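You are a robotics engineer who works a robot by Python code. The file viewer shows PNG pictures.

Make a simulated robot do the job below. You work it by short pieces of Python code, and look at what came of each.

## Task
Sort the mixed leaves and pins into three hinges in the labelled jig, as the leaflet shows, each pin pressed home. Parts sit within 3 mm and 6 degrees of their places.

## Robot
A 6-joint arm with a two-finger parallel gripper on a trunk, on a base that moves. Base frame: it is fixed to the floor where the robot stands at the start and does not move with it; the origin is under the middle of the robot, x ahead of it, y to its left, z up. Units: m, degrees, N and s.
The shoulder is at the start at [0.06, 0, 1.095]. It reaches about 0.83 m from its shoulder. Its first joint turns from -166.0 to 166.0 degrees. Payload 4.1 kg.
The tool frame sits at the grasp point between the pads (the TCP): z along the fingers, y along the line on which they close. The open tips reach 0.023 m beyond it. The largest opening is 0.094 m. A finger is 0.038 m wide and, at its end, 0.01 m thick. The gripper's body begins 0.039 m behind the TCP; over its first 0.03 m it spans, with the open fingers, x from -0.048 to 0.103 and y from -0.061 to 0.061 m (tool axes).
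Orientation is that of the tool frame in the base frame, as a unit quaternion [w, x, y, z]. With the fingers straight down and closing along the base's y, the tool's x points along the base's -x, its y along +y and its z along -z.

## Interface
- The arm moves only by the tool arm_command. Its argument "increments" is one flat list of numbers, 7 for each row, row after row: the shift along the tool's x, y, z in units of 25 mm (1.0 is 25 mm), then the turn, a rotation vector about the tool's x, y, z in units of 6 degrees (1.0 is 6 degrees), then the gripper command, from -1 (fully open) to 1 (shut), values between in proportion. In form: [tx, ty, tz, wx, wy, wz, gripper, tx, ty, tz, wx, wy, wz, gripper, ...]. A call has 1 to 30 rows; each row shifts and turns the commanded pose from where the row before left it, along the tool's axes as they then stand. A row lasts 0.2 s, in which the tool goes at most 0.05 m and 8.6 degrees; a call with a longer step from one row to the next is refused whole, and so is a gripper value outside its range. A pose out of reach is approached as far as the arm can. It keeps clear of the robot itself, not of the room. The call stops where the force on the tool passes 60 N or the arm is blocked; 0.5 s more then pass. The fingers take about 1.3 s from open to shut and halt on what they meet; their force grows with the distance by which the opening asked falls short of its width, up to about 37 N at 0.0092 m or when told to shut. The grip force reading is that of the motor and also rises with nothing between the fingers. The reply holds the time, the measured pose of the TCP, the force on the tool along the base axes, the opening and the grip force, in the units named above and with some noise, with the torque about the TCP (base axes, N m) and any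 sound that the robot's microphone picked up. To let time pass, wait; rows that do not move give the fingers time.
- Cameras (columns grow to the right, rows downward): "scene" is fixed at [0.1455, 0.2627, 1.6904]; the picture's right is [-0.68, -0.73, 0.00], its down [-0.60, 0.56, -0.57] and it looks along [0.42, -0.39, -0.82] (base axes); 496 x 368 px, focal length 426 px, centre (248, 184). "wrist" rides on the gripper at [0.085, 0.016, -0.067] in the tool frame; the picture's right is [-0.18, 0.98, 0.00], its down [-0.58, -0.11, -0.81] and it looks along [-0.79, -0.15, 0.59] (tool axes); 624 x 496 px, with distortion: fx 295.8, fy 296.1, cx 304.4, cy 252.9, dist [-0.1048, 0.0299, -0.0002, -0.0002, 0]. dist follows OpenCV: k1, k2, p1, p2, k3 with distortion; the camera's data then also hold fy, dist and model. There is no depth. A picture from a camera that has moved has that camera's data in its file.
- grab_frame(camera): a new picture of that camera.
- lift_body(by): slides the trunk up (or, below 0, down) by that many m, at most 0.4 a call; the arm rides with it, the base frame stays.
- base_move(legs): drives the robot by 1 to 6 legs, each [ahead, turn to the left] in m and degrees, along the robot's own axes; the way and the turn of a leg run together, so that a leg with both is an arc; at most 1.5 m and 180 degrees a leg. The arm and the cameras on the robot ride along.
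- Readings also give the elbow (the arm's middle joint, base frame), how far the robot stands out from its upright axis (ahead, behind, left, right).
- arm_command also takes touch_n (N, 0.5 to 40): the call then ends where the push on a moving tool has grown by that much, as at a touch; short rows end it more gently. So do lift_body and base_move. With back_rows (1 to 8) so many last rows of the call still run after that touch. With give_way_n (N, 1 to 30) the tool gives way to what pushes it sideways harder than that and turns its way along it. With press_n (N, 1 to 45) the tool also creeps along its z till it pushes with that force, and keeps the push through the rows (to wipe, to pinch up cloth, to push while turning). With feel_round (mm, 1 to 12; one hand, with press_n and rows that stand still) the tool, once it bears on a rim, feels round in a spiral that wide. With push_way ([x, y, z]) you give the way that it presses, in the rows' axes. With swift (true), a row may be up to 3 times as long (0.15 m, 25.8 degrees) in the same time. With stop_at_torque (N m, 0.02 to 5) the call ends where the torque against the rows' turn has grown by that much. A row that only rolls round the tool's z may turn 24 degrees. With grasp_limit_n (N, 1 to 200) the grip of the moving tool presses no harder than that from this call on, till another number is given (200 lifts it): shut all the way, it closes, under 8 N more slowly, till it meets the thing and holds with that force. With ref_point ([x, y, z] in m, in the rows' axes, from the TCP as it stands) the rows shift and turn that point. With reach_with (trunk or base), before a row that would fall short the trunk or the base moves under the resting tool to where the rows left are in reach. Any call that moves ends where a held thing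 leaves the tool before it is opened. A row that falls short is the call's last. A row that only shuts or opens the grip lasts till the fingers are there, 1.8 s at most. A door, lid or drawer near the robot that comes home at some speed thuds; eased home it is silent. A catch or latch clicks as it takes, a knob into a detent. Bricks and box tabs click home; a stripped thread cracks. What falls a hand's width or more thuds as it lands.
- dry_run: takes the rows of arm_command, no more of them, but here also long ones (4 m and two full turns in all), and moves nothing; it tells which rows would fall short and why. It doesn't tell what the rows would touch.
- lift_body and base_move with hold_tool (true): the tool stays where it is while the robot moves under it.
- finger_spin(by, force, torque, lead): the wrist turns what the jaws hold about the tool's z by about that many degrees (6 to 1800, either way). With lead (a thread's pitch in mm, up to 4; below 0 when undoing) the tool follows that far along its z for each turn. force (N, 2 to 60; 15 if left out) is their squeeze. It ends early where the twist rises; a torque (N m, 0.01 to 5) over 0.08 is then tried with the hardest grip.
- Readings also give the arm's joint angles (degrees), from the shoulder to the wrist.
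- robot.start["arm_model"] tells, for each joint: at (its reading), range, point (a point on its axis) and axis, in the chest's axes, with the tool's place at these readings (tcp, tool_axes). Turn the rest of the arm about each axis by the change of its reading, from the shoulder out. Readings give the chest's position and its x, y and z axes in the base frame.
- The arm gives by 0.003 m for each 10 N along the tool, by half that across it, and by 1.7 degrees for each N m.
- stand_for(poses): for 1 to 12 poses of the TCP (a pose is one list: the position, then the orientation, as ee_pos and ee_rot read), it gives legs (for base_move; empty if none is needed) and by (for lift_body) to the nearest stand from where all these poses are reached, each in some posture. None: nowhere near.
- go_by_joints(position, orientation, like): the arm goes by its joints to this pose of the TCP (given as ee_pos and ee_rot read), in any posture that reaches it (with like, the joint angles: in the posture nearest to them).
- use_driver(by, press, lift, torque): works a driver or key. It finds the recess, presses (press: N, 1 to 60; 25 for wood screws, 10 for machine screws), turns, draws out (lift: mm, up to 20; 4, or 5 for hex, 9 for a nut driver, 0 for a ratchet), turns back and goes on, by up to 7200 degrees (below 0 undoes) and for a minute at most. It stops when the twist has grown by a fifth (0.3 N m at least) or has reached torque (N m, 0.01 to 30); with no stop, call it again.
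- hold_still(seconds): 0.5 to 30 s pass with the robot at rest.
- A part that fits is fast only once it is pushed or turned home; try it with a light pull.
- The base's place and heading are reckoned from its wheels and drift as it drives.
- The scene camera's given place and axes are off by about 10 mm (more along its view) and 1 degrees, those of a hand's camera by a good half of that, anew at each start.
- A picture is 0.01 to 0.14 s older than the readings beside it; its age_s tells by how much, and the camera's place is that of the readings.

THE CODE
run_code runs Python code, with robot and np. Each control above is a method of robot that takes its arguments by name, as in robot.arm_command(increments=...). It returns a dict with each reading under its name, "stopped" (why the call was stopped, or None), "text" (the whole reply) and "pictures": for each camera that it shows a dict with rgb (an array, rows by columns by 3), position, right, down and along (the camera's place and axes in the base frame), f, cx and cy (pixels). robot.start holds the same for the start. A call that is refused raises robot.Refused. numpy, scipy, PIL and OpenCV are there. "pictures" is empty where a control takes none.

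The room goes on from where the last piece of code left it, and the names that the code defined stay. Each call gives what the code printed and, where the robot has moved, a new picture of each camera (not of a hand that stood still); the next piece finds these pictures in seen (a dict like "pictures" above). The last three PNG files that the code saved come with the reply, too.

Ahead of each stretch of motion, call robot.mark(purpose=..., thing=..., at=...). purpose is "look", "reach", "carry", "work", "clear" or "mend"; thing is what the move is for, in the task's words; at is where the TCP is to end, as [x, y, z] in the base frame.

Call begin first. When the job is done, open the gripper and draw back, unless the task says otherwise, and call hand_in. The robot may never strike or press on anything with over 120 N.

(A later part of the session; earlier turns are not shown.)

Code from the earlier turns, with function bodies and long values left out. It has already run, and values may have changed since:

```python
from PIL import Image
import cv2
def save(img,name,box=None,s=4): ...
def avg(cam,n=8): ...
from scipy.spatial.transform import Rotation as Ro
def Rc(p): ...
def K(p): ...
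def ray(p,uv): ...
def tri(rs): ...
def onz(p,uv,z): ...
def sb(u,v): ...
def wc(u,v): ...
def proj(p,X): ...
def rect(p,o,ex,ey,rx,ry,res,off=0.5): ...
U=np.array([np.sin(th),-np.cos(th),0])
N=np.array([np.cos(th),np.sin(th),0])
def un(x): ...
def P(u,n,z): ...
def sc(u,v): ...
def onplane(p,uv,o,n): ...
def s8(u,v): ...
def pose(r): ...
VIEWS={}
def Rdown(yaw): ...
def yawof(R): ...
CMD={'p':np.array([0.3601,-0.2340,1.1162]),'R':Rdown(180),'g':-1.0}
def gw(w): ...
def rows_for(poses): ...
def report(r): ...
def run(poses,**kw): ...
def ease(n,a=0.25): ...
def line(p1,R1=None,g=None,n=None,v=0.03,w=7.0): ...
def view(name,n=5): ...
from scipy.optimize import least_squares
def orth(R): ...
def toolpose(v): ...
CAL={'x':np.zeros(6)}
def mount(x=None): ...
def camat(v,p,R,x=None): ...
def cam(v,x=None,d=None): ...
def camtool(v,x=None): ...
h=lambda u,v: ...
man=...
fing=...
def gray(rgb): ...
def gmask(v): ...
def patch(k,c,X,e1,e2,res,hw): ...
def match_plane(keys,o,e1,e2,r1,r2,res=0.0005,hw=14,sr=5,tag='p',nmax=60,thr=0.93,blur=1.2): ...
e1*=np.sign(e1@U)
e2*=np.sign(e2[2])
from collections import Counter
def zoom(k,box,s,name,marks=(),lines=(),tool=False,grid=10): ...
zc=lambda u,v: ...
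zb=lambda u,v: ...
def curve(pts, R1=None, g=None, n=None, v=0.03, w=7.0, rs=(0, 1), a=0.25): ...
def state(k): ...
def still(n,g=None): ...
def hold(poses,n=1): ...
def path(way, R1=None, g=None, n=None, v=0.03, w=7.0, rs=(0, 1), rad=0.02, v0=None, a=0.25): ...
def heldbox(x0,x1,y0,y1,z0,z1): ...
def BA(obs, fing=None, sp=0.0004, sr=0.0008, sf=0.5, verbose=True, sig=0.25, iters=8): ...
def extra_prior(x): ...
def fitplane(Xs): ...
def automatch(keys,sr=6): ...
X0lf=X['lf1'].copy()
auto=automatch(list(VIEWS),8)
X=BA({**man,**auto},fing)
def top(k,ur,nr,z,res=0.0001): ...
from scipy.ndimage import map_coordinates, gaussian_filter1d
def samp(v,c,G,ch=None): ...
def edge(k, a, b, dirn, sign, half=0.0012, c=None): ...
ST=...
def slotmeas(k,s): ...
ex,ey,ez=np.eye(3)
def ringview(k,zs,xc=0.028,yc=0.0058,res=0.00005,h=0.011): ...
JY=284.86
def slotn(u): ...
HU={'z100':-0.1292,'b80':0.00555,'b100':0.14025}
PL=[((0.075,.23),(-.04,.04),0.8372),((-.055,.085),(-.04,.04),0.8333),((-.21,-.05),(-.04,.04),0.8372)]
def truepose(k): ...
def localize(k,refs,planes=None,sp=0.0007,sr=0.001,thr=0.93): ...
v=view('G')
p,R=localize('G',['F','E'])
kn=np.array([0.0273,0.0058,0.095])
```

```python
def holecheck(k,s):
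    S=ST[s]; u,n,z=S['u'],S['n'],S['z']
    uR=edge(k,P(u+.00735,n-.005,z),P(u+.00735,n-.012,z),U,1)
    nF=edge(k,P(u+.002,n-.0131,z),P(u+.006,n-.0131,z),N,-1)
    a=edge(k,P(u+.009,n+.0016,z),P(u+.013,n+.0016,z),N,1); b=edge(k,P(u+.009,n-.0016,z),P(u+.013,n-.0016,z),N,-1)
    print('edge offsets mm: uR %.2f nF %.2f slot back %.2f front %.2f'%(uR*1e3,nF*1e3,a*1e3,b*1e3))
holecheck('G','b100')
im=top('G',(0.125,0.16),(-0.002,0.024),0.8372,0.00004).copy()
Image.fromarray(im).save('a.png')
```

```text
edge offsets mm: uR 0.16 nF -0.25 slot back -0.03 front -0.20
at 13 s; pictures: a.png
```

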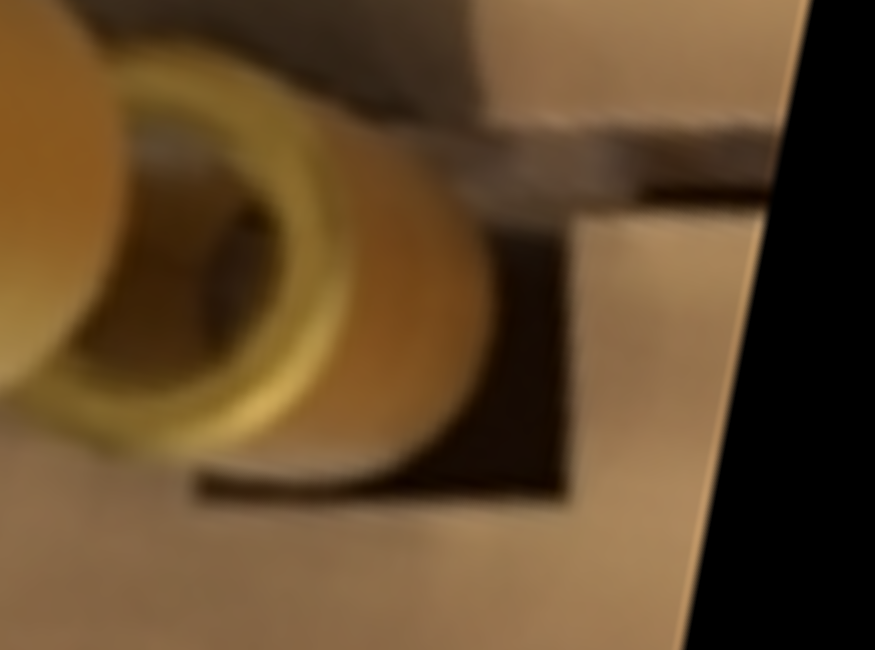

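```python
u_,n_=0.1130,0.01675
pp=[(P(u_,n_,z),CMD['R'],1.0) for z in (0.9352,0.934,0.932,0.9295,0.926,0.922,0.918,0.9155,0.914,0.913)]
r=run(pp,touch_n=4)
v=view('H'); state('H'); v['held']=VIEWS['F']['held']
p,R=localize('H',['G']); print('knuckle',un(p+R@kn)*1e3)
zoom('H',(220,0,420,200),5,'a.png');
```

```text
t 15.6 stop: None | meas un [0.1137 0.0166 0.9152] yaw 285.11 z [ 0.002 -0.004 -1.   ] | cmd un [0.113  0.0168 0.913 ] | F [0.2, -0.2, 1.5] T [-0.07, 0.05, -0.02] w 0.0025 gf 36.5 q [13.2, 37.9, 0.0, 100.3, -0.1, 41.8, -118.2]
    ["joints allow a turn about the tool's z of: [290.0, -50.0]"]
H FK [0.1136 0.0164 0.9155] err [ 0.5653 -0.3406  2.5495] yaw 285.05 z.U,N deg [-0.0078  0.1375]
H loc n=12 med 0.08 TCP [113.3179  17.107  914.4527] vs cmd [0.3179 0.357  1.4527] yaw 285.07 lean U,N [-0.0025  0.1434]
knuckle [140.6204  11.5763 819.4374]
at 16 s; pictures: scene, wrist, a.png
```

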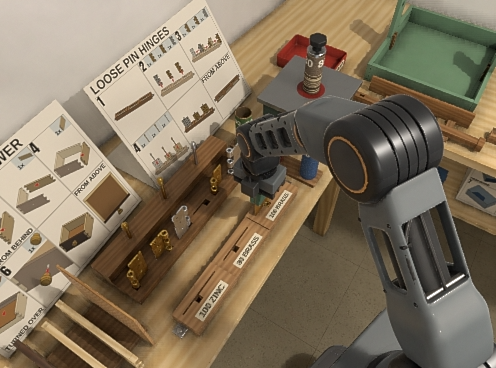

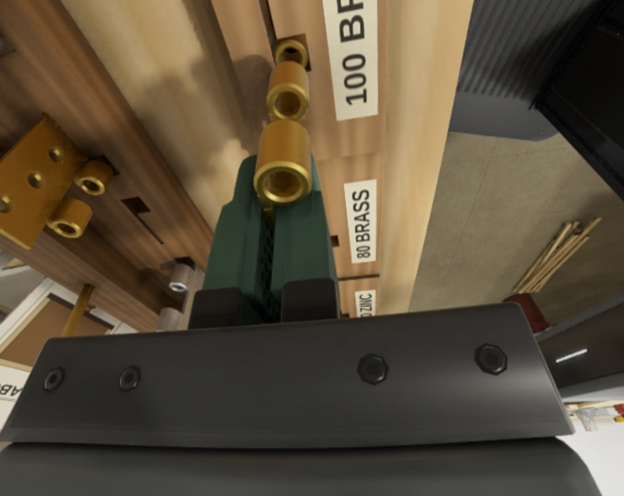

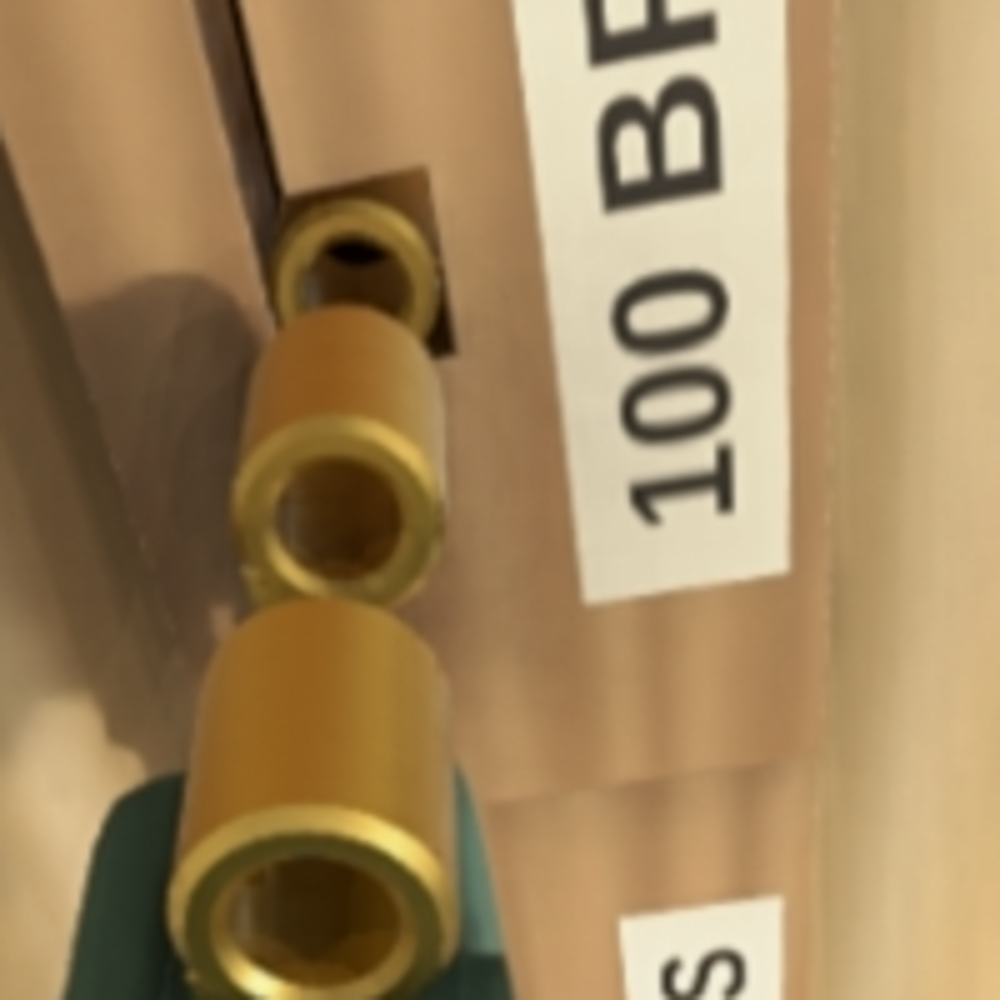

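```python
robot.mark(purpose='clear',thing='100 brass three-knuckle leaf',at=P(0.113,0.017,0.955).tolist())
r=run(still(1,gw(0.026)))
robot.mark(purpose='reach',thing='80 brass three-knuckle leaf',at=P(-0.0965,0.143,0.897).tolist())
r=run(hold(path([P(0.113,0.0168,0.968),P(-0.0965,0.143,0.962),P(-0.0965,0.143,0.94)],Rdown(284.5),v=0.035,rad=0.018),1))
v=view('I'); state('I'); save(v['rgb'],'a.png',None,2.5)
```

```text
t 16.4 stop: None | meas un [0.1123 0.0175 0.9138] yaw 285.11 z [ 0.002 -0.004 -1.   ] | cmd un [0.113  0.0168 0.913 ] | F [0.9, 0.0, 0.2] T [0.01, -0.02, 0.0] w 0.0263 gf 0.0 q [13.2, 38.0, 0.0, 100.4, -0.1, 41.6, -118.2]
    ['mean force: [0.28, 0.07, 0.76]', "joints allow a turn about the tool's z of: [290.0, -50.0]"]
t 19.0 stop: None | meas un [-0.0965  0.1442  0.9416] yaw 284.54 z [-0.0021 -0.006  -1.    ] | cmd un [-0.0965  0.143   0.94  ] | F [0.7, 0.3, -1.1] T [0.01, 0.0, 0.02] w 0.0263 gf 0.1 q [-13.6, 45.8, 0.0, 80.2, -0.3, 54.2, -90.7]
    ["joints allow a turn about the tool's z of: [260.0, -80.0]"]
I FK [-0.0961  0.1432  0.9412] err [0.4441 0.1588 1.1936] yaw 284.54 z.U,N deg [ 0.2557 -0.1048]
at 19 s; pictures: scene, wrist, a.png
```

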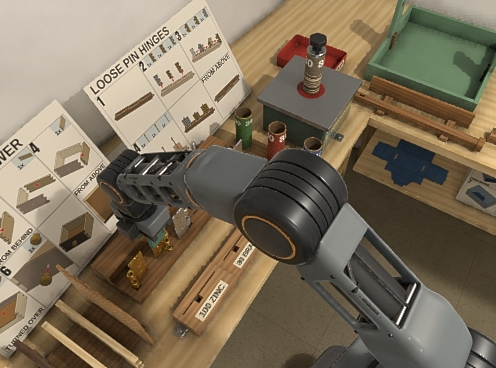

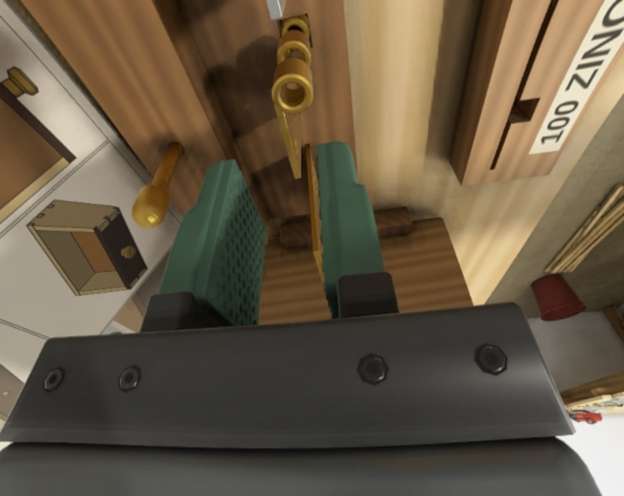

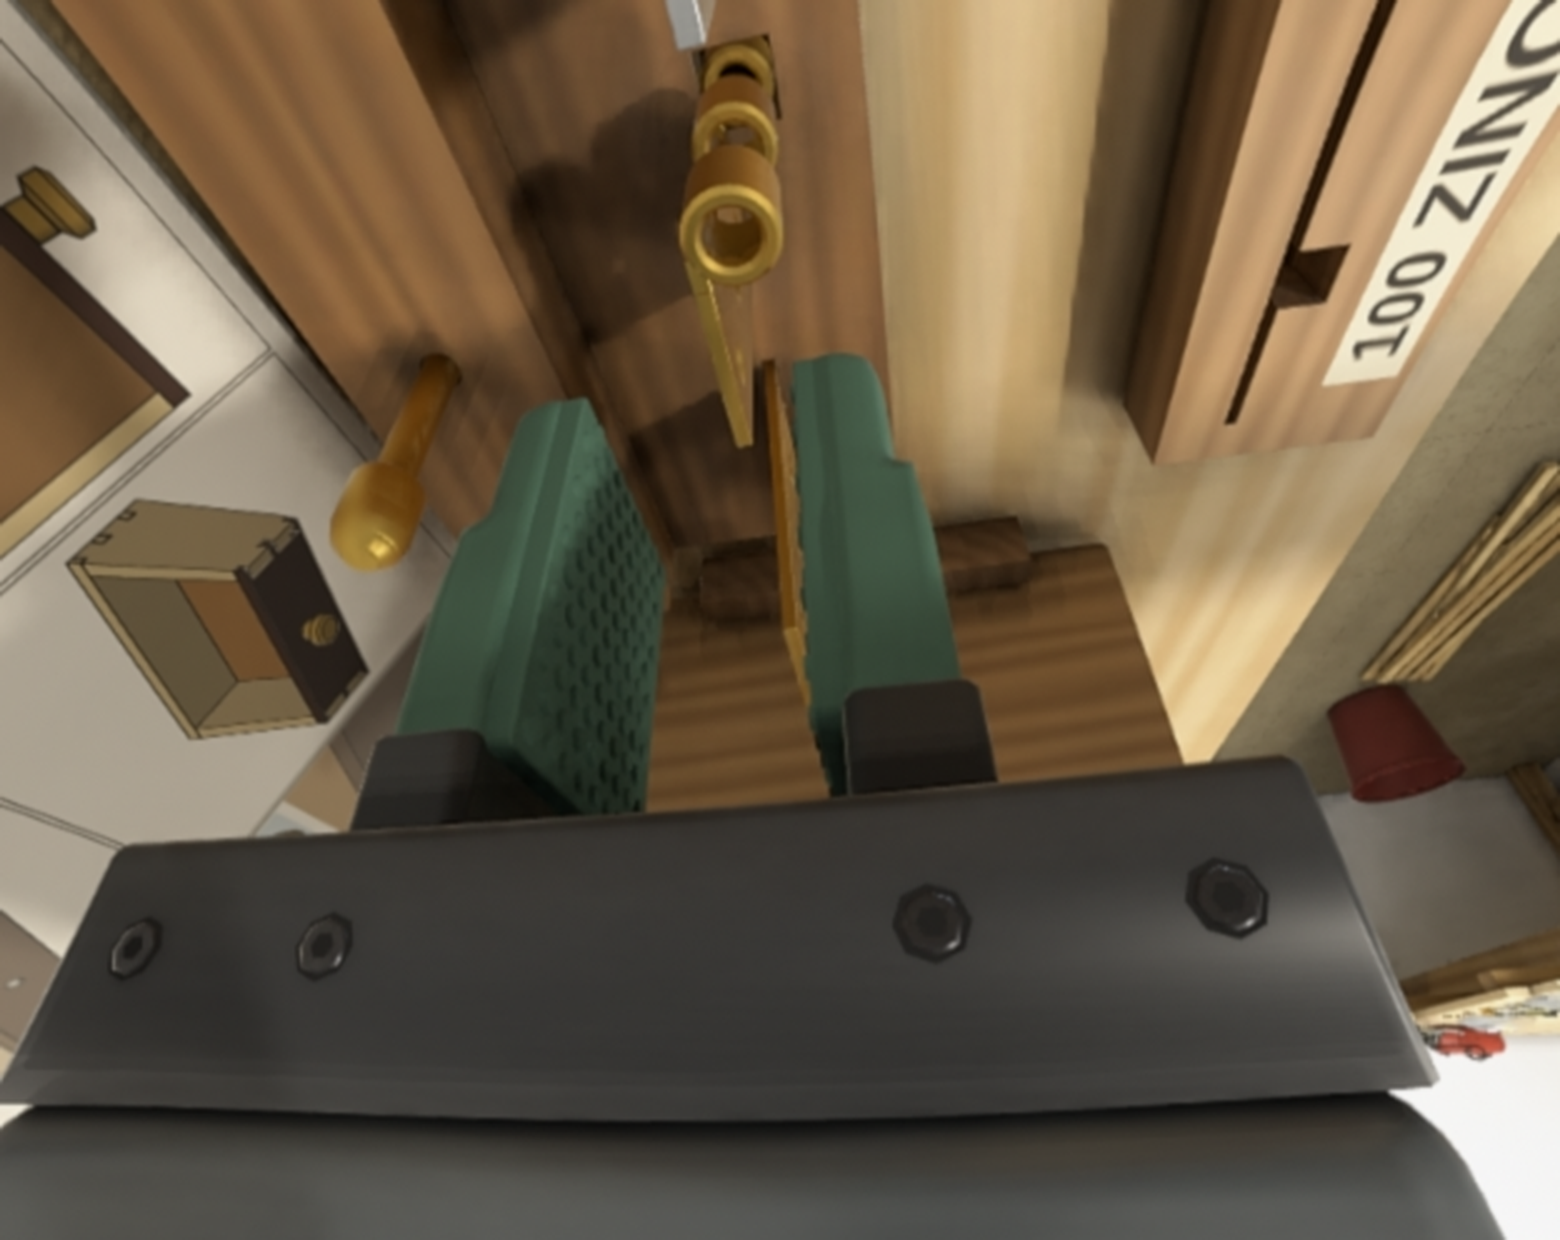

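```python
p,R=localize('I',['C','E'],thr=0.9)
def tooltop(k,zt,name=None,xr=(-0.03,0.045),yr=(-0.015,0.015),res=0.00006,marks=()):
    # view of the plane z=zt (tool frame): tool x to the right, tool y downward
    im=rect(camtool(k),np.array([0,0,zt]),ex,ey,xr,yr,res).copy()
    f=lambda x,y:(int(round((x-xr[0])/res)),int(round((y-yr[0])/res)))
    cv2.line(im,f(xr[0],0),f(xr[1],0),(255,0,255),1)
    for x in np.arange(-0.05,0.05,0.005):
        cv2.line(im,f(x,yr[0]),f(x,yr[0]+.001),(0,255,255),1); cv2.putText(im,'%d'%round(x*1e3),f(x,yr[0]+.002),0,0.45,(0,255,255),1)
    for x in(-.019,.019): cv2.line(im,f(x,-.005),f(x,.005),(0,255,0),1)
    for x,y,r_ in marks: cv2.circle(im,f(x,y),int(r_/res),(255,0,255),1,cv2.LINE_AA)
    if name: Image.fromarray(im).save(name)
    return im
tooltop('I',p[2]-0.8995,'a.png',marks=[(0.028,0.0058,0.007)]);
```

```text
I loc n=33 med 0.23 TCP [-96.093  143.8519 940.0875] vs cmd [0.407  0.8519 0.0875] yaw 284.53 lean U,N [ 0.2659 -0.1132]
at 19 s; pictures: a.png
```

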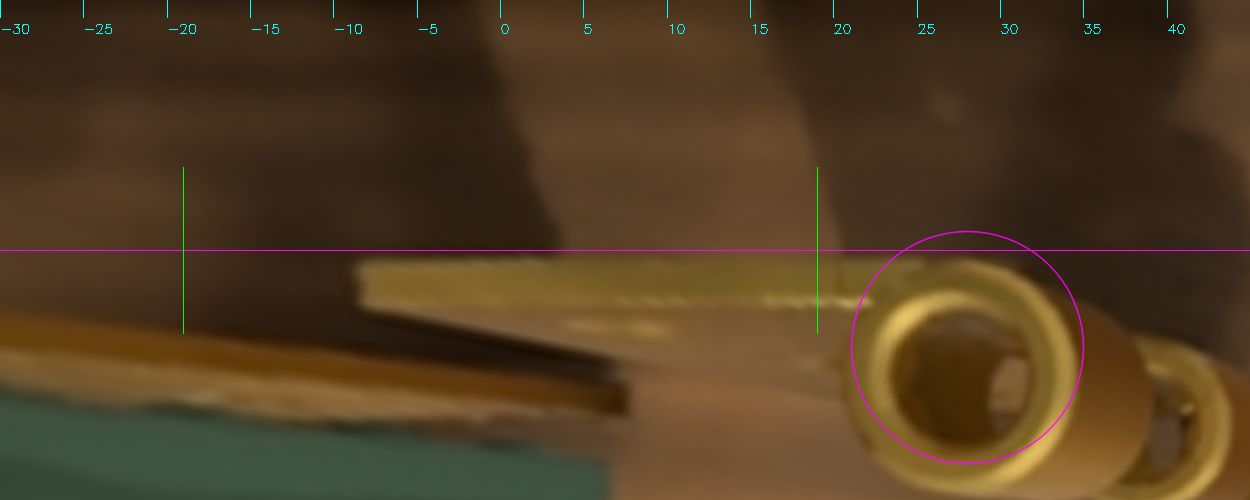

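```python
pp=curve([P(-0.0964,0.1416,0.925),P(-0.0964,0.1416,0.8975)],Rdown(284.8),g=gw(0.02),v=0.015)
pp=hold(pp,1); pp+= [(pp[-1][0],pp[-1][1],1.0)]*3
r=run(pp)
v=view('J'); state('J'); v['held']=heldbox(-.02,.037,-.003,.015,-.005,.08)
p,R=localize('J',['I','E'],thr=0.9)
zt=p[2]-0.8995
Image.fromarray(ringview('J',[zt,zt+.032,zt+.064,p[2]-0.8333])).save('a.png')
```

```text
t 21.3 stop: None | meas un [-0.0964  0.141   0.8989] yaw 284.79 z [ 0.0016 -0.0012 -1.    ] | cmd un [-0.0964  0.1416  0.8975] | F [0.4, 0.0, 0.3] T [0.03, -0.01, 0.0] w 0.0021 gf 37.0 q [-13.6, 49.9, 0.0, 81.0, -0.2, 49.1, -91.2]
    ['mean force: [0.05, 0.15, 0.08]', "joints allow a turn about the tool's z of: [260.0, -80.0]"]
J FK [-0.0964  0.1427  0.8984] err [0.0204 1.0921 0.8584] yaw 284.85 z.U,N deg [0.1227 0.1397]
J loc n=20 med 0.14 TCP [-96.3506 142.0515 897.5142] vs cmd [0.0494 0.4515 0.0142] yaw 284.84 lean U,N [0.1364 0.142 ]
at 21 s; pictures: scene, wrist, a.png
```

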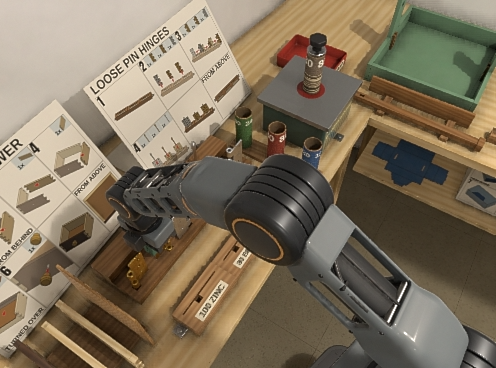

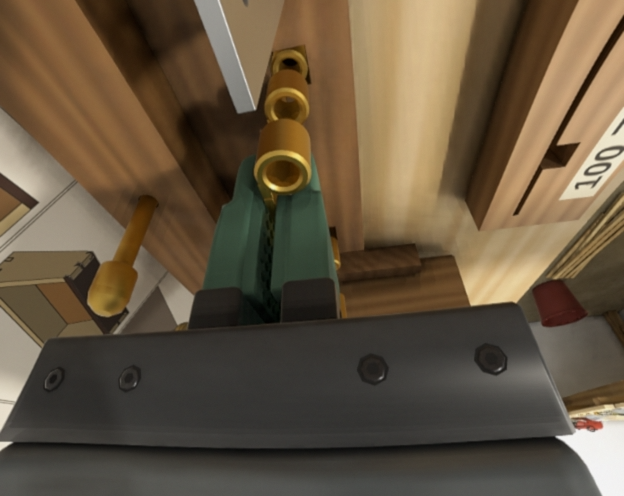

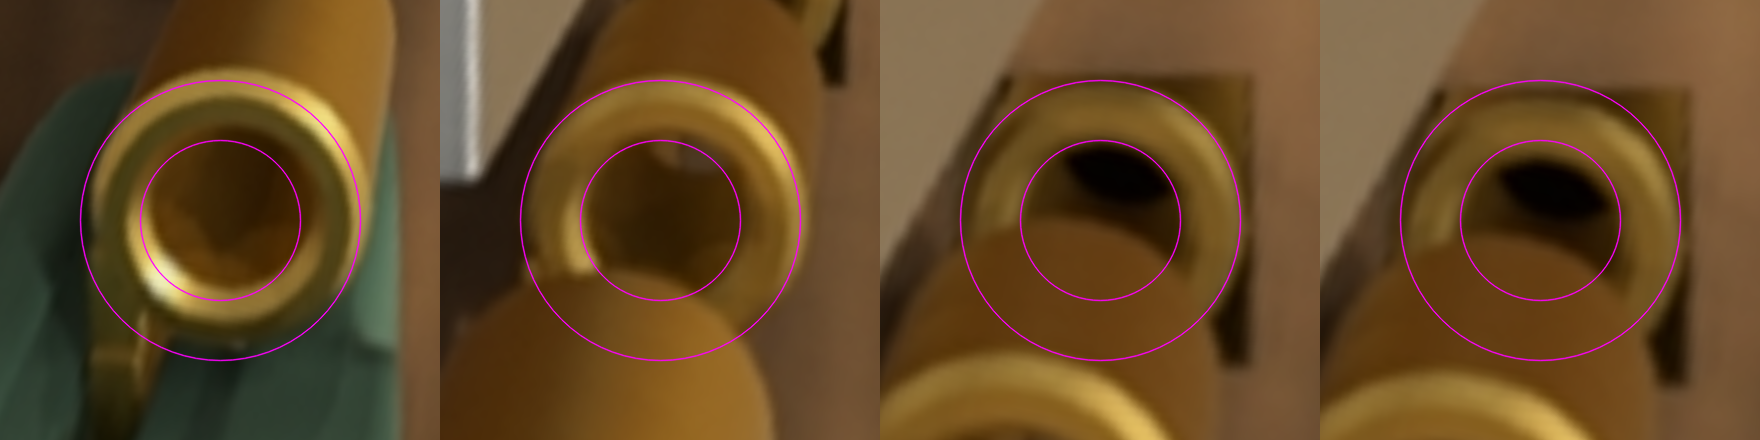

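```python
robot.mark(purpose='carry',thing='80 brass three-knuckle leaf',at=P(-0.0223,0.0177,0.8975).tolist())
pp=path([P(-0.0964,0.1416,0.94),P(-0.088,0.10,0.94),P(-0.0223,0.0174,0.935),P(-0.0223,0.0174,0.9158)],Rdown(JY),v=0.02,rad=0.013,rs=(0.3,0.9),a=0.3)
r=run(hold(pp,2))
v=view('K'); state('K'); v['held']=VIEWS['J']['held']
p,R=localize('K',['F','E','I'])
kn=np.array([0.0278,0.0059,0.078])
print('knuckle',un(p+R@kn)*1e3,'target',HU['b80']*1e3,(slotn(HU['b80'])-0.00577)*1e3,'plate end',un(p+R@np.array([-0.008,0,0.078]))*1e3,slotn(-0.03))
holecheck('K','b80')
zt=-0.002
Image.fromarray(ringview('K',[zt,zt+.032,zt+.064,zt+0.08])).save('a.png')
zoom('K',(220,0,420,200),5,'b.png');
```

```text
t 24.4 stop: None | meas un [-0.0211  0.0174  0.9181] yaw 284.95 z [ 0.0032 -0.0024 -1.    ] | cmd un [-0.0223  0.0174  0.9158] | F [0.7, -0.6, -1.1] T [0.07, 0.0, 0.02] w 0.002 gf 36.7 q [-3.0, 31.4, 0.0, 111.8, -0.2, 36.7, -101.7]
    ['mean force: [0.06, -0.01, -1.06]', "joints allow a turn about the tool's z of: [270.0, -70.0]"]
K FK [-0.0215  0.017   0.9174] err [ 0.8446 -0.405   1.5736] yaw 284.81 z.U,N deg [0.0515 0.1753]
K loc n=25 med 0.21 TCP [-21.8515  17.0516 915.7256] vs cmd [ 0.4485 -0.3484 -0.0744] yaw 284.83 lean U,N [0.0461 0.1822]
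knuckle [  5.9938  11.3177 837.7293] target 5.55 11.866124999999998 plate end [-29.7886  17.3232 837.7196] 0.017724999999999998
edge offsets mm: uR -0.11 nF -0.34 slot back -0.13 front -0.31
at 24 s; pictures: scene, wrist, a.png, b.png
```

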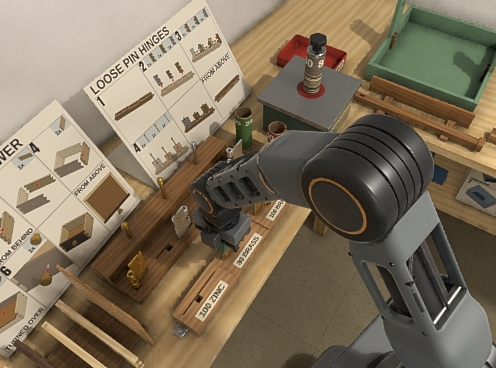

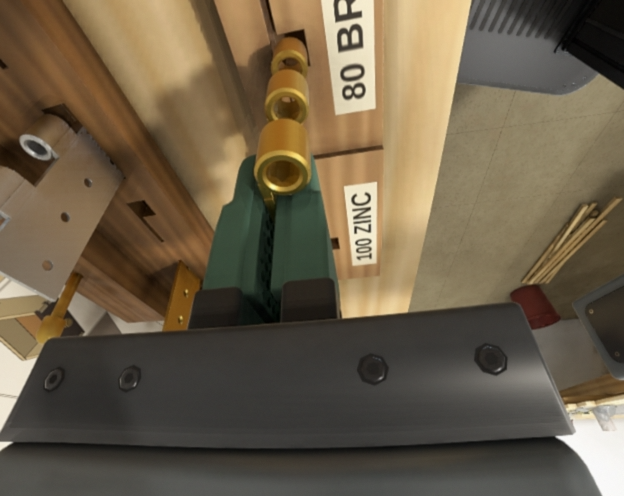

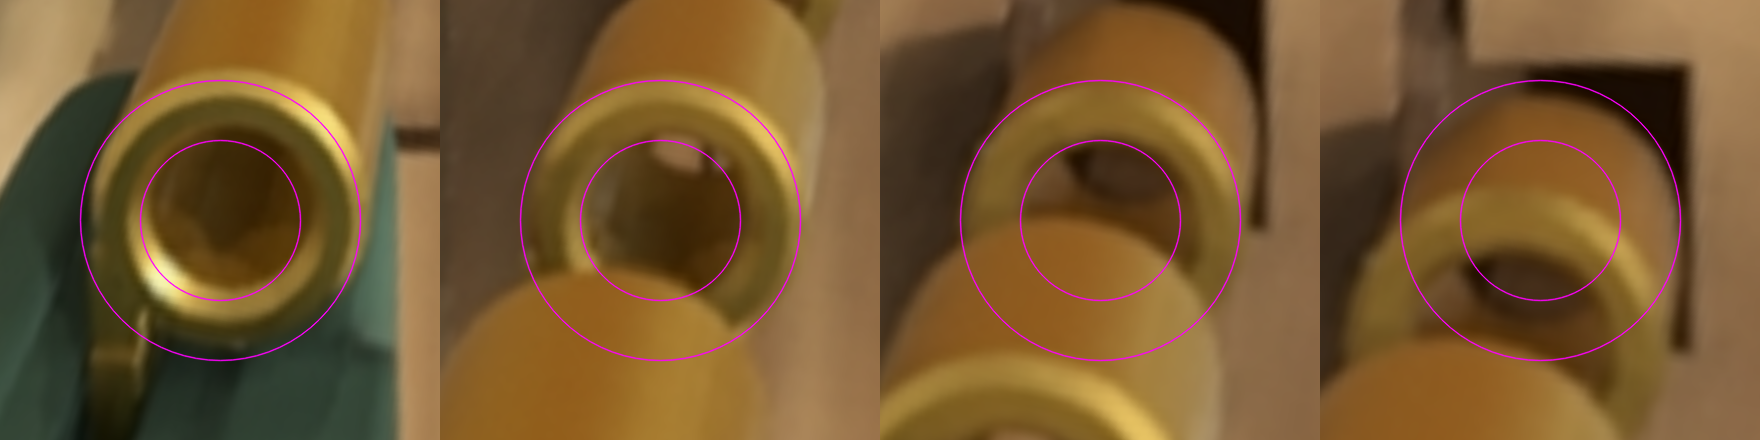

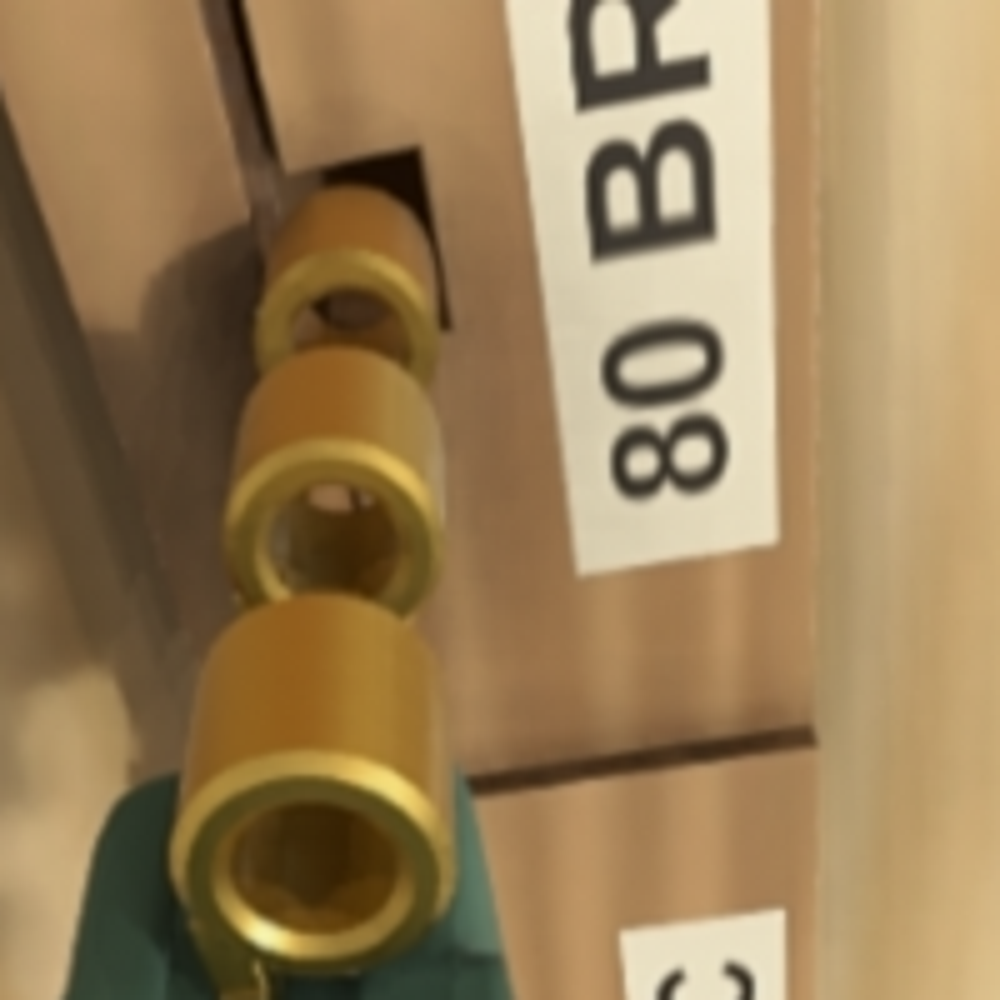

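```python
u_,n_=-0.0223-0.00045,0.0174+0.00025
pp=[(P(u_,n_,z),CMD['R'],1.0) for z in (0.9145,0.9132,0.9112,0.9085,0.905,0.901,0.8985,0.897,0.896)]
r=run(pp,touch_n=4)
v=view('L'); state('L'); v['held']=VIEWS['J']['held']
p,R=localize('L',['K']); print('knuckle',un(p+R@kn)*1e3)
zoom('L',(220,0,420,200),4,'a.png');
```

```text
t 27.0 stop: stopped in row 9: the force on the tool changed by as much as was asked; the commanded pose now lies on the row's line, as far along as the tool got | meas un [-0.0223  0.0174  0.8988] yaw 284.95 z [ 0.002 -0.004 -1.   ] | cmd un [-0.0227  0.0177  0.896 ] | F [-0.7, -0.2, 0.7] T [-0.02, 0.02, 0.02] w 0.002 gf 37.1 q [-3.2, 34.1, 0.0, 111.6, -0.2, 34.2, -101.5]
    ["joints allow a turn about the tool's z of: [270.0, -70.0]", "stopped in row 9: the force on the tool changed by as much as was asked; the commanded pose now lies on the row's line, as far along as the tool got"]
L FK [-0.0249  0.0164  0.8977] err [-2.1207 -1.2113  1.7188] yaw 284.98 z.U,N deg [0.1395 0.0885]
L loc n=15 med 0.06 TCP [-22.5409  17.6919 897.3039] vs cmd [0.2091 0.0419 1.3039] yaw 284.86 lean U,N [0.1372 0.0928]
knuckle [  5.4309  11.8481 819.3611]
at 27 s; pictures: scene, wrist, a.png
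```

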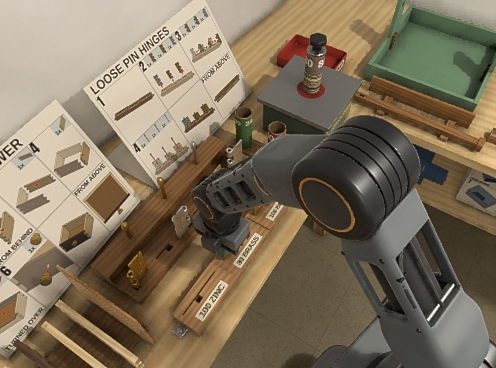

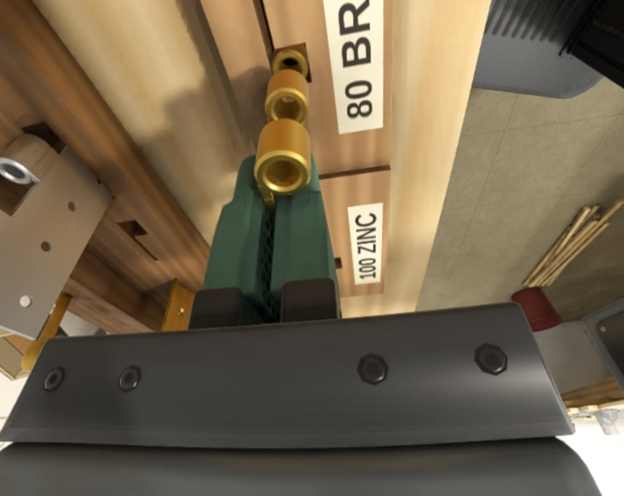

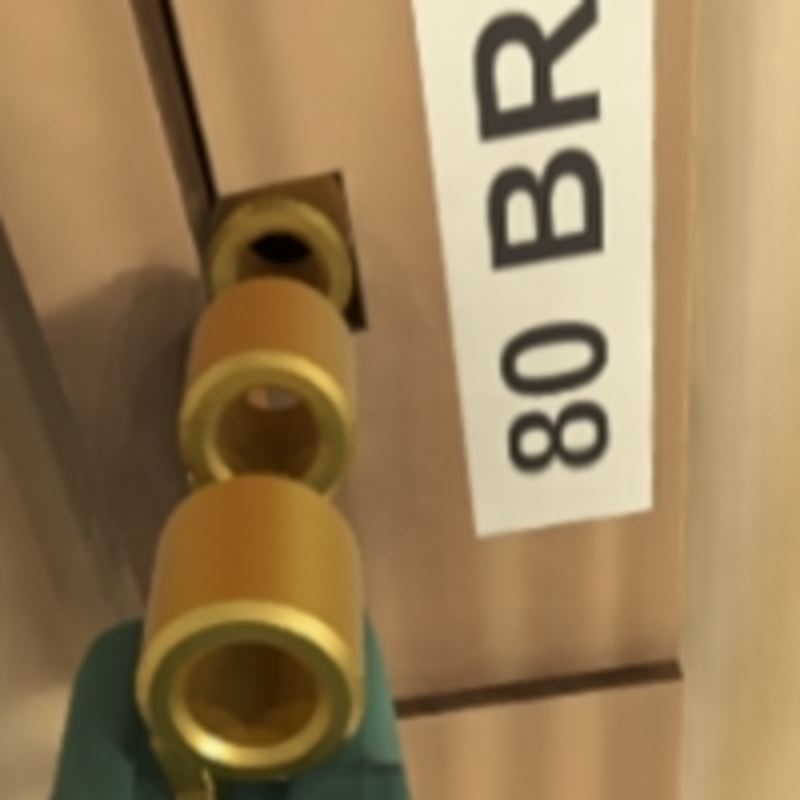

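```python
CMD['p'][2]=0.897
def yawpath(way,y0,y1,rs=(0,1),n=None,**kw):
    pp=path(way,n=n,**kw); ss=ease(len(pp),kw.get('a',0.25))
    return [(p,Rdown(y0+(y1-y0)*np.clip((s-rs[0])/(rs[1]-rs[0]),0,1)),g) for (p,_,g),s in zip(pp,ss)]
def maxstep(pp):
    r=np.array(rows_for(pp)).reshape(-1,7); return np.linalg.norm(r[:,:3],axis=1).max()*25,np.linalg.norm(r[:,3:6],axis=1).max()*6,len(r)
print('L6',un(X['L6top']),un(X['L6bot']),un(onz(cam('A'),h(157,315),0.9195)),un(onz(cam('start'),wc(376,1003),0.9195)))
pp=yawpath([P(-0.0227,0.0177,0.965),P(0.11,0.075,0.985),P(0.2035,0.130,0.96)],JY,104.6,rs=(0.08,0.99),n=29,g=gw(0.028),rad=0.03,a=0.13)
print(maxstep(pp)); print(robot.dry_run(increments=rows_for(pp))['text'])
for q in pp: print(un(q[0]),round(yawof(q[1])))
```

```text
L6 [0.1746 0.1405 0.9143] [0.1747 0.1393 0.8331] [0.2155 0.1306 0.9195] [0.2142 0.1279 0.9195]
(np.float64(11.846543858561628), np.float64(7.538721785129589), 29)
every row is in reach
[-0.0227  0.0177  0.9005] 285
[-0.0227  0.0177  0.9071] 285
[-0.0227  0.0177  0.9168] 285
[-0.0227  0.0177  0.9286] 281
[-0.0222  0.0179  0.9404] 273
[-0.0177  0.0198  0.9511] 266
[-0.0097  0.0233  0.959 ] 258
[-0.0001  0.0274  0.9646] 250
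[0.0101 0.0319 0.9684] 243
[0.0207 0.0364 0.9712] 235
[0.0314 0.0411 0.9732] 228
[0.0422 0.0457 0.9748] 220
[0.053  0.0504 0.9764] 213
[0.0638 0.055  0.978 ] 205
[0.0745 0.0597 0.9797] 198
[0.0853 0.0644 0.9812] 190
[0.096  0.0693 0.9819] 183
[0.1066 0.0746 0.9816] 175
[0.1171 0.0801 0.9806] 168
[0.1274 0.0857 0.979 ] 160
[0.1376 0.0914 0.9771] 152
[0.1477 0.0972 0.9748] 145
[0.1577 0.103  0.9723] 137
[0.1676 0.1089 0.9696] 130
[0.1776 0.1147 0.9669] 122
[0.1874 0.1205 0.9643] 115
[0.1954 0.1253 0.9622] 109
[0.2008 0.1284 0.9607] 105
[0.2035 0.13   0.96  ] 105
at 27 s; pictures: scene, wrist
```

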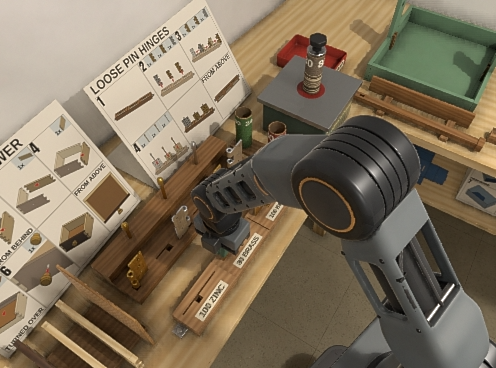

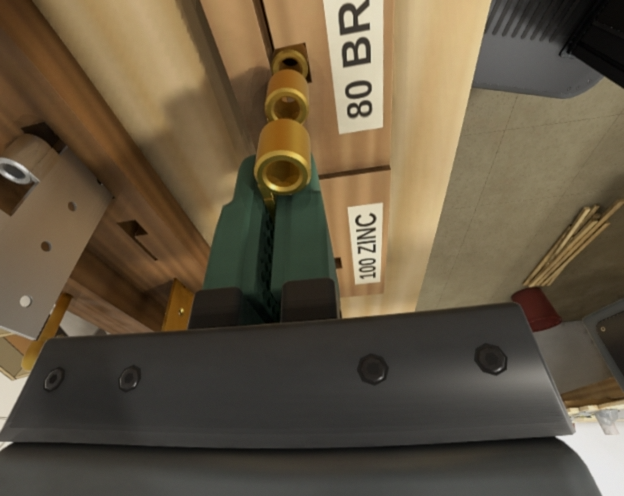

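```python
robot.mark(purpose='clear',thing='80 brass three-knuckle leaf',at=P(-0.0227,0.0177,0.94).tolist())
r=run(still(1,gw(0.028)))
robot.mark(purpose='reach',thing='100 zinc three-knuckle leaf',at=P(0.2035,0.13,0.9145).tolist())
r=run(hold(pp,1))
v=view('M'); state('M'); save(v['rgb'],'a.png',None,2.5)
tooltop('M',0.96-0.9195,'b.png',marks=[(0.028,0.0058,0.007)]);
```

```text
t 28.0 stop: None | meas un [-0.0224  0.0174  0.8986] yaw 284.95 z [ 0.002 -0.004 -1.   ] | cmd un [-0.0227  0.0177  0.897 ] | F [0.9, 0.0, 0.4] T [-0.02, 0.0, 0.0] w 0.028 gf 0.0 q [-3.2, 34.1, 0.0, 111.6, -0.2, 34.2, -101.5]
    ['mean force: [0.19, -0.24, 0.28]', "joints allow a turn about the tool's z of: [270.0, -70.0]"]
t 34.3 stop: None | meas un [0.203  0.1291 0.9608] yaw 104.54 z [-0.0016  0.0012 -1.    ] | cmd un [0.2035 0.13   0.96  ] | F [0.4, 0.0, -0.8] T [0.03, 0.0, 0.01] w 0.028 gf 0.2 q [15.8, 59.3, 0.0, 51.2, 0.1, 69.5, 59.7]
    ["joints allow a turn about the tool's z of: [110.0, -230.0]"]
M FK [0.2032 0.1291 0.9603] err [-0.3062 -0.885   0.2651] yaw 104.45 z.U,N deg [-0.0554 -0.1604]
at 34 s; pictures: scene, wrist, a.png, b.png
```

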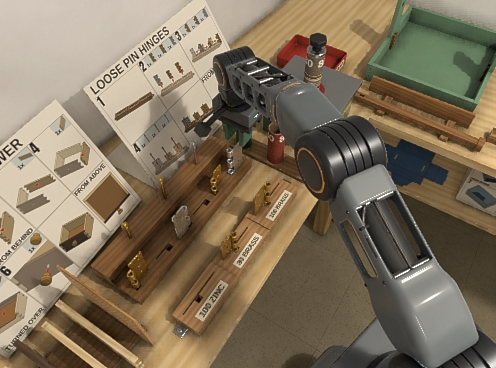

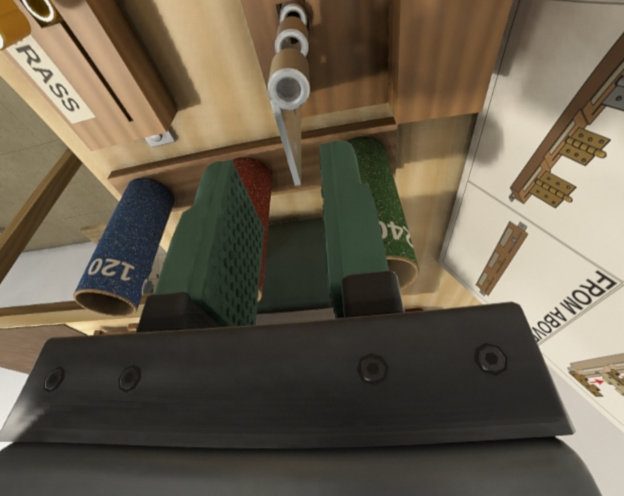

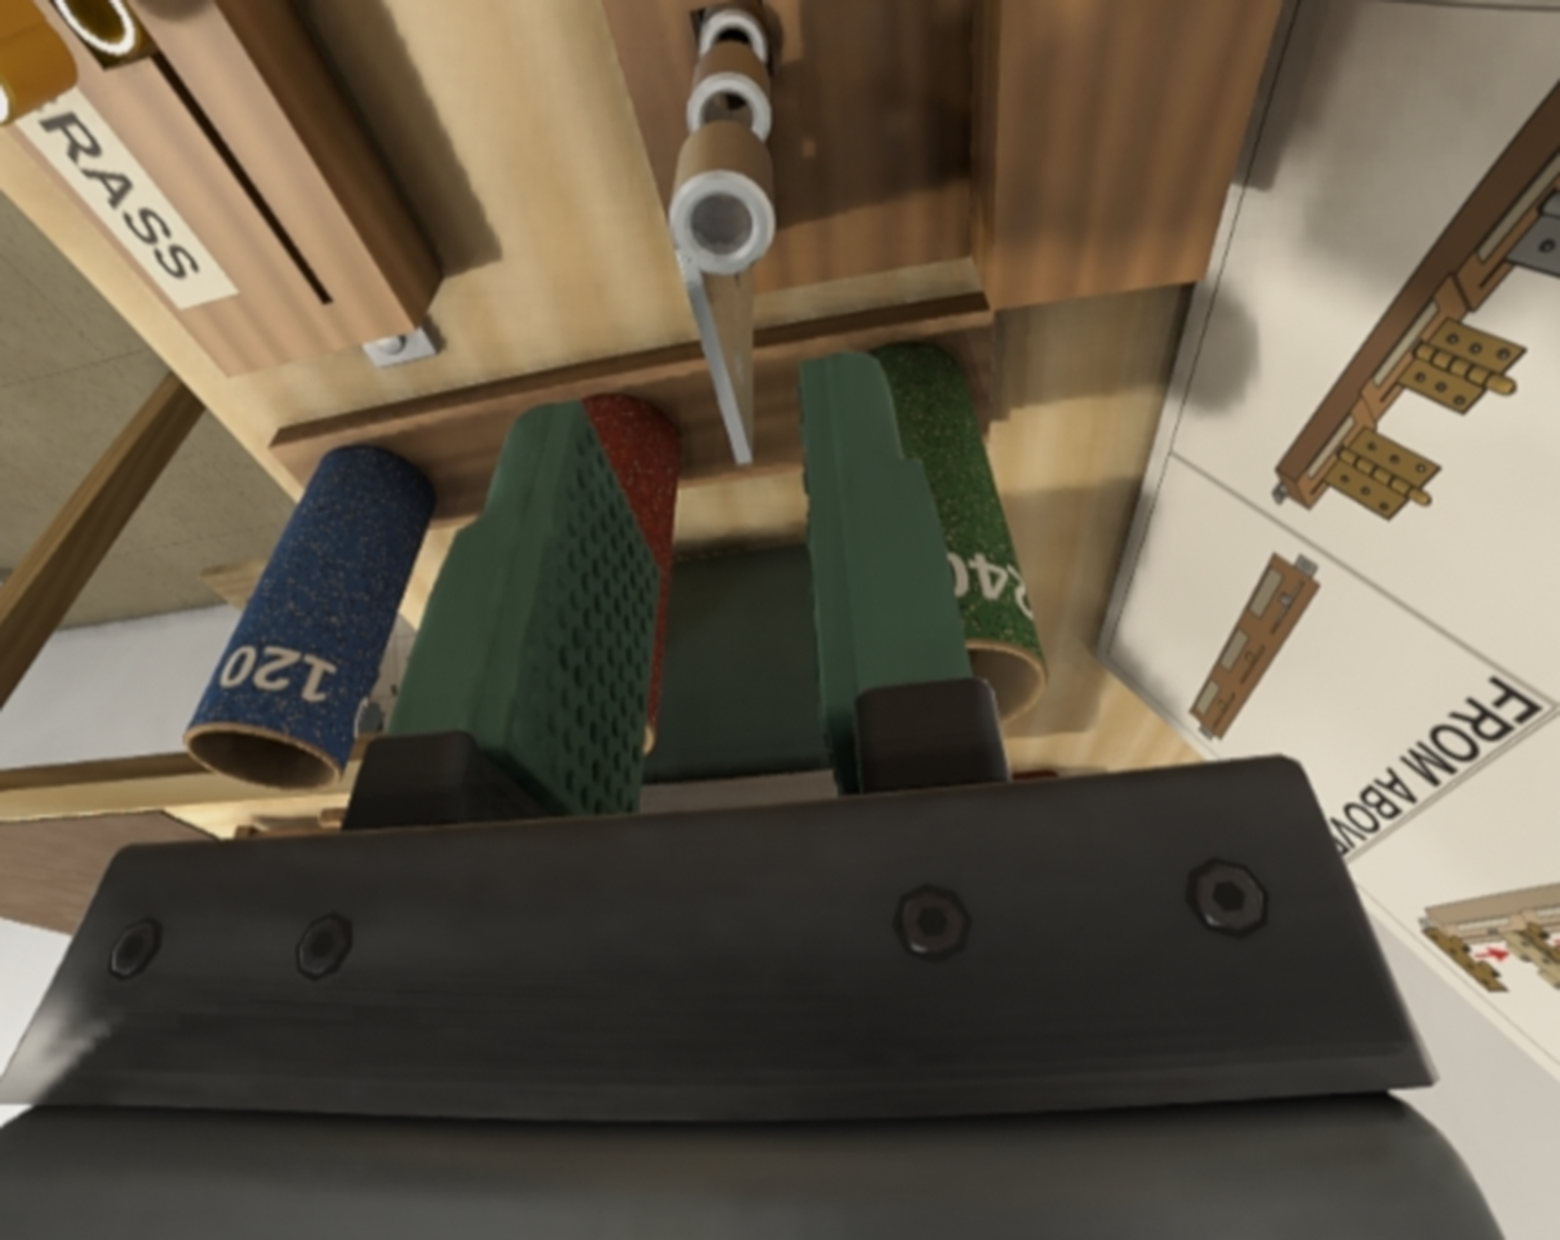

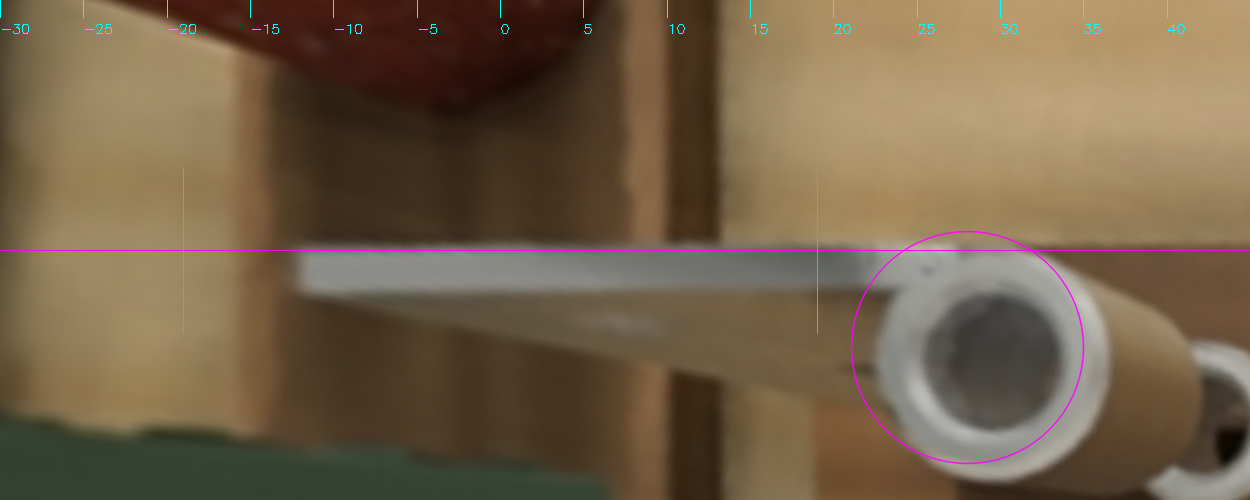

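```python
# tool x = -U, tool y = +N here
u_,n_=0.2035-0.0012,0.130+0.0009
pp=curve([P(u_,n_,0.943),P(u_,n_,0.915)],Rdown(105.0),g=gw(0.02),v=0.015)
pp=hold(pp,1); pp+= [(pp[-1][0],pp[-1][1],1.0)]*3
r=run(pp)
v=view('N'); state('N'); v['held']=VIEWS['F']['held']
zt=-0.0045
Image.fromarray(ringview('N',[zt,zt+.04,zt+.08,0.08])).save('a.png')
```

```text
t 36.5 stop: None | meas un [0.2019 0.1305 0.9157] yaw 104.95 z [-0.0032  0.0024 -1.    ] | cmd un [0.2023 0.1309 0.915 ] | F [-1.4, -0.5, -0.1] T [-0.01, 0.04, -0.01] w 0.002 gf 36.6 q [15.6, 63.4, 0.0, 51.6, 0.0, 65.3, 59.5]
    ['mean force: [-0.16, -0.07, 0.1]', "joints allow a turn about the tool's z of: [110.0, -230.0]"]
N FK [0.2023 0.1307 0.9154] err [ 0.0159 -0.2325  0.4426] yaw 104.87 z.U,N deg [-0.0958 -0.2978]
at 37 s; pictures: scene, wrist, a.png
```

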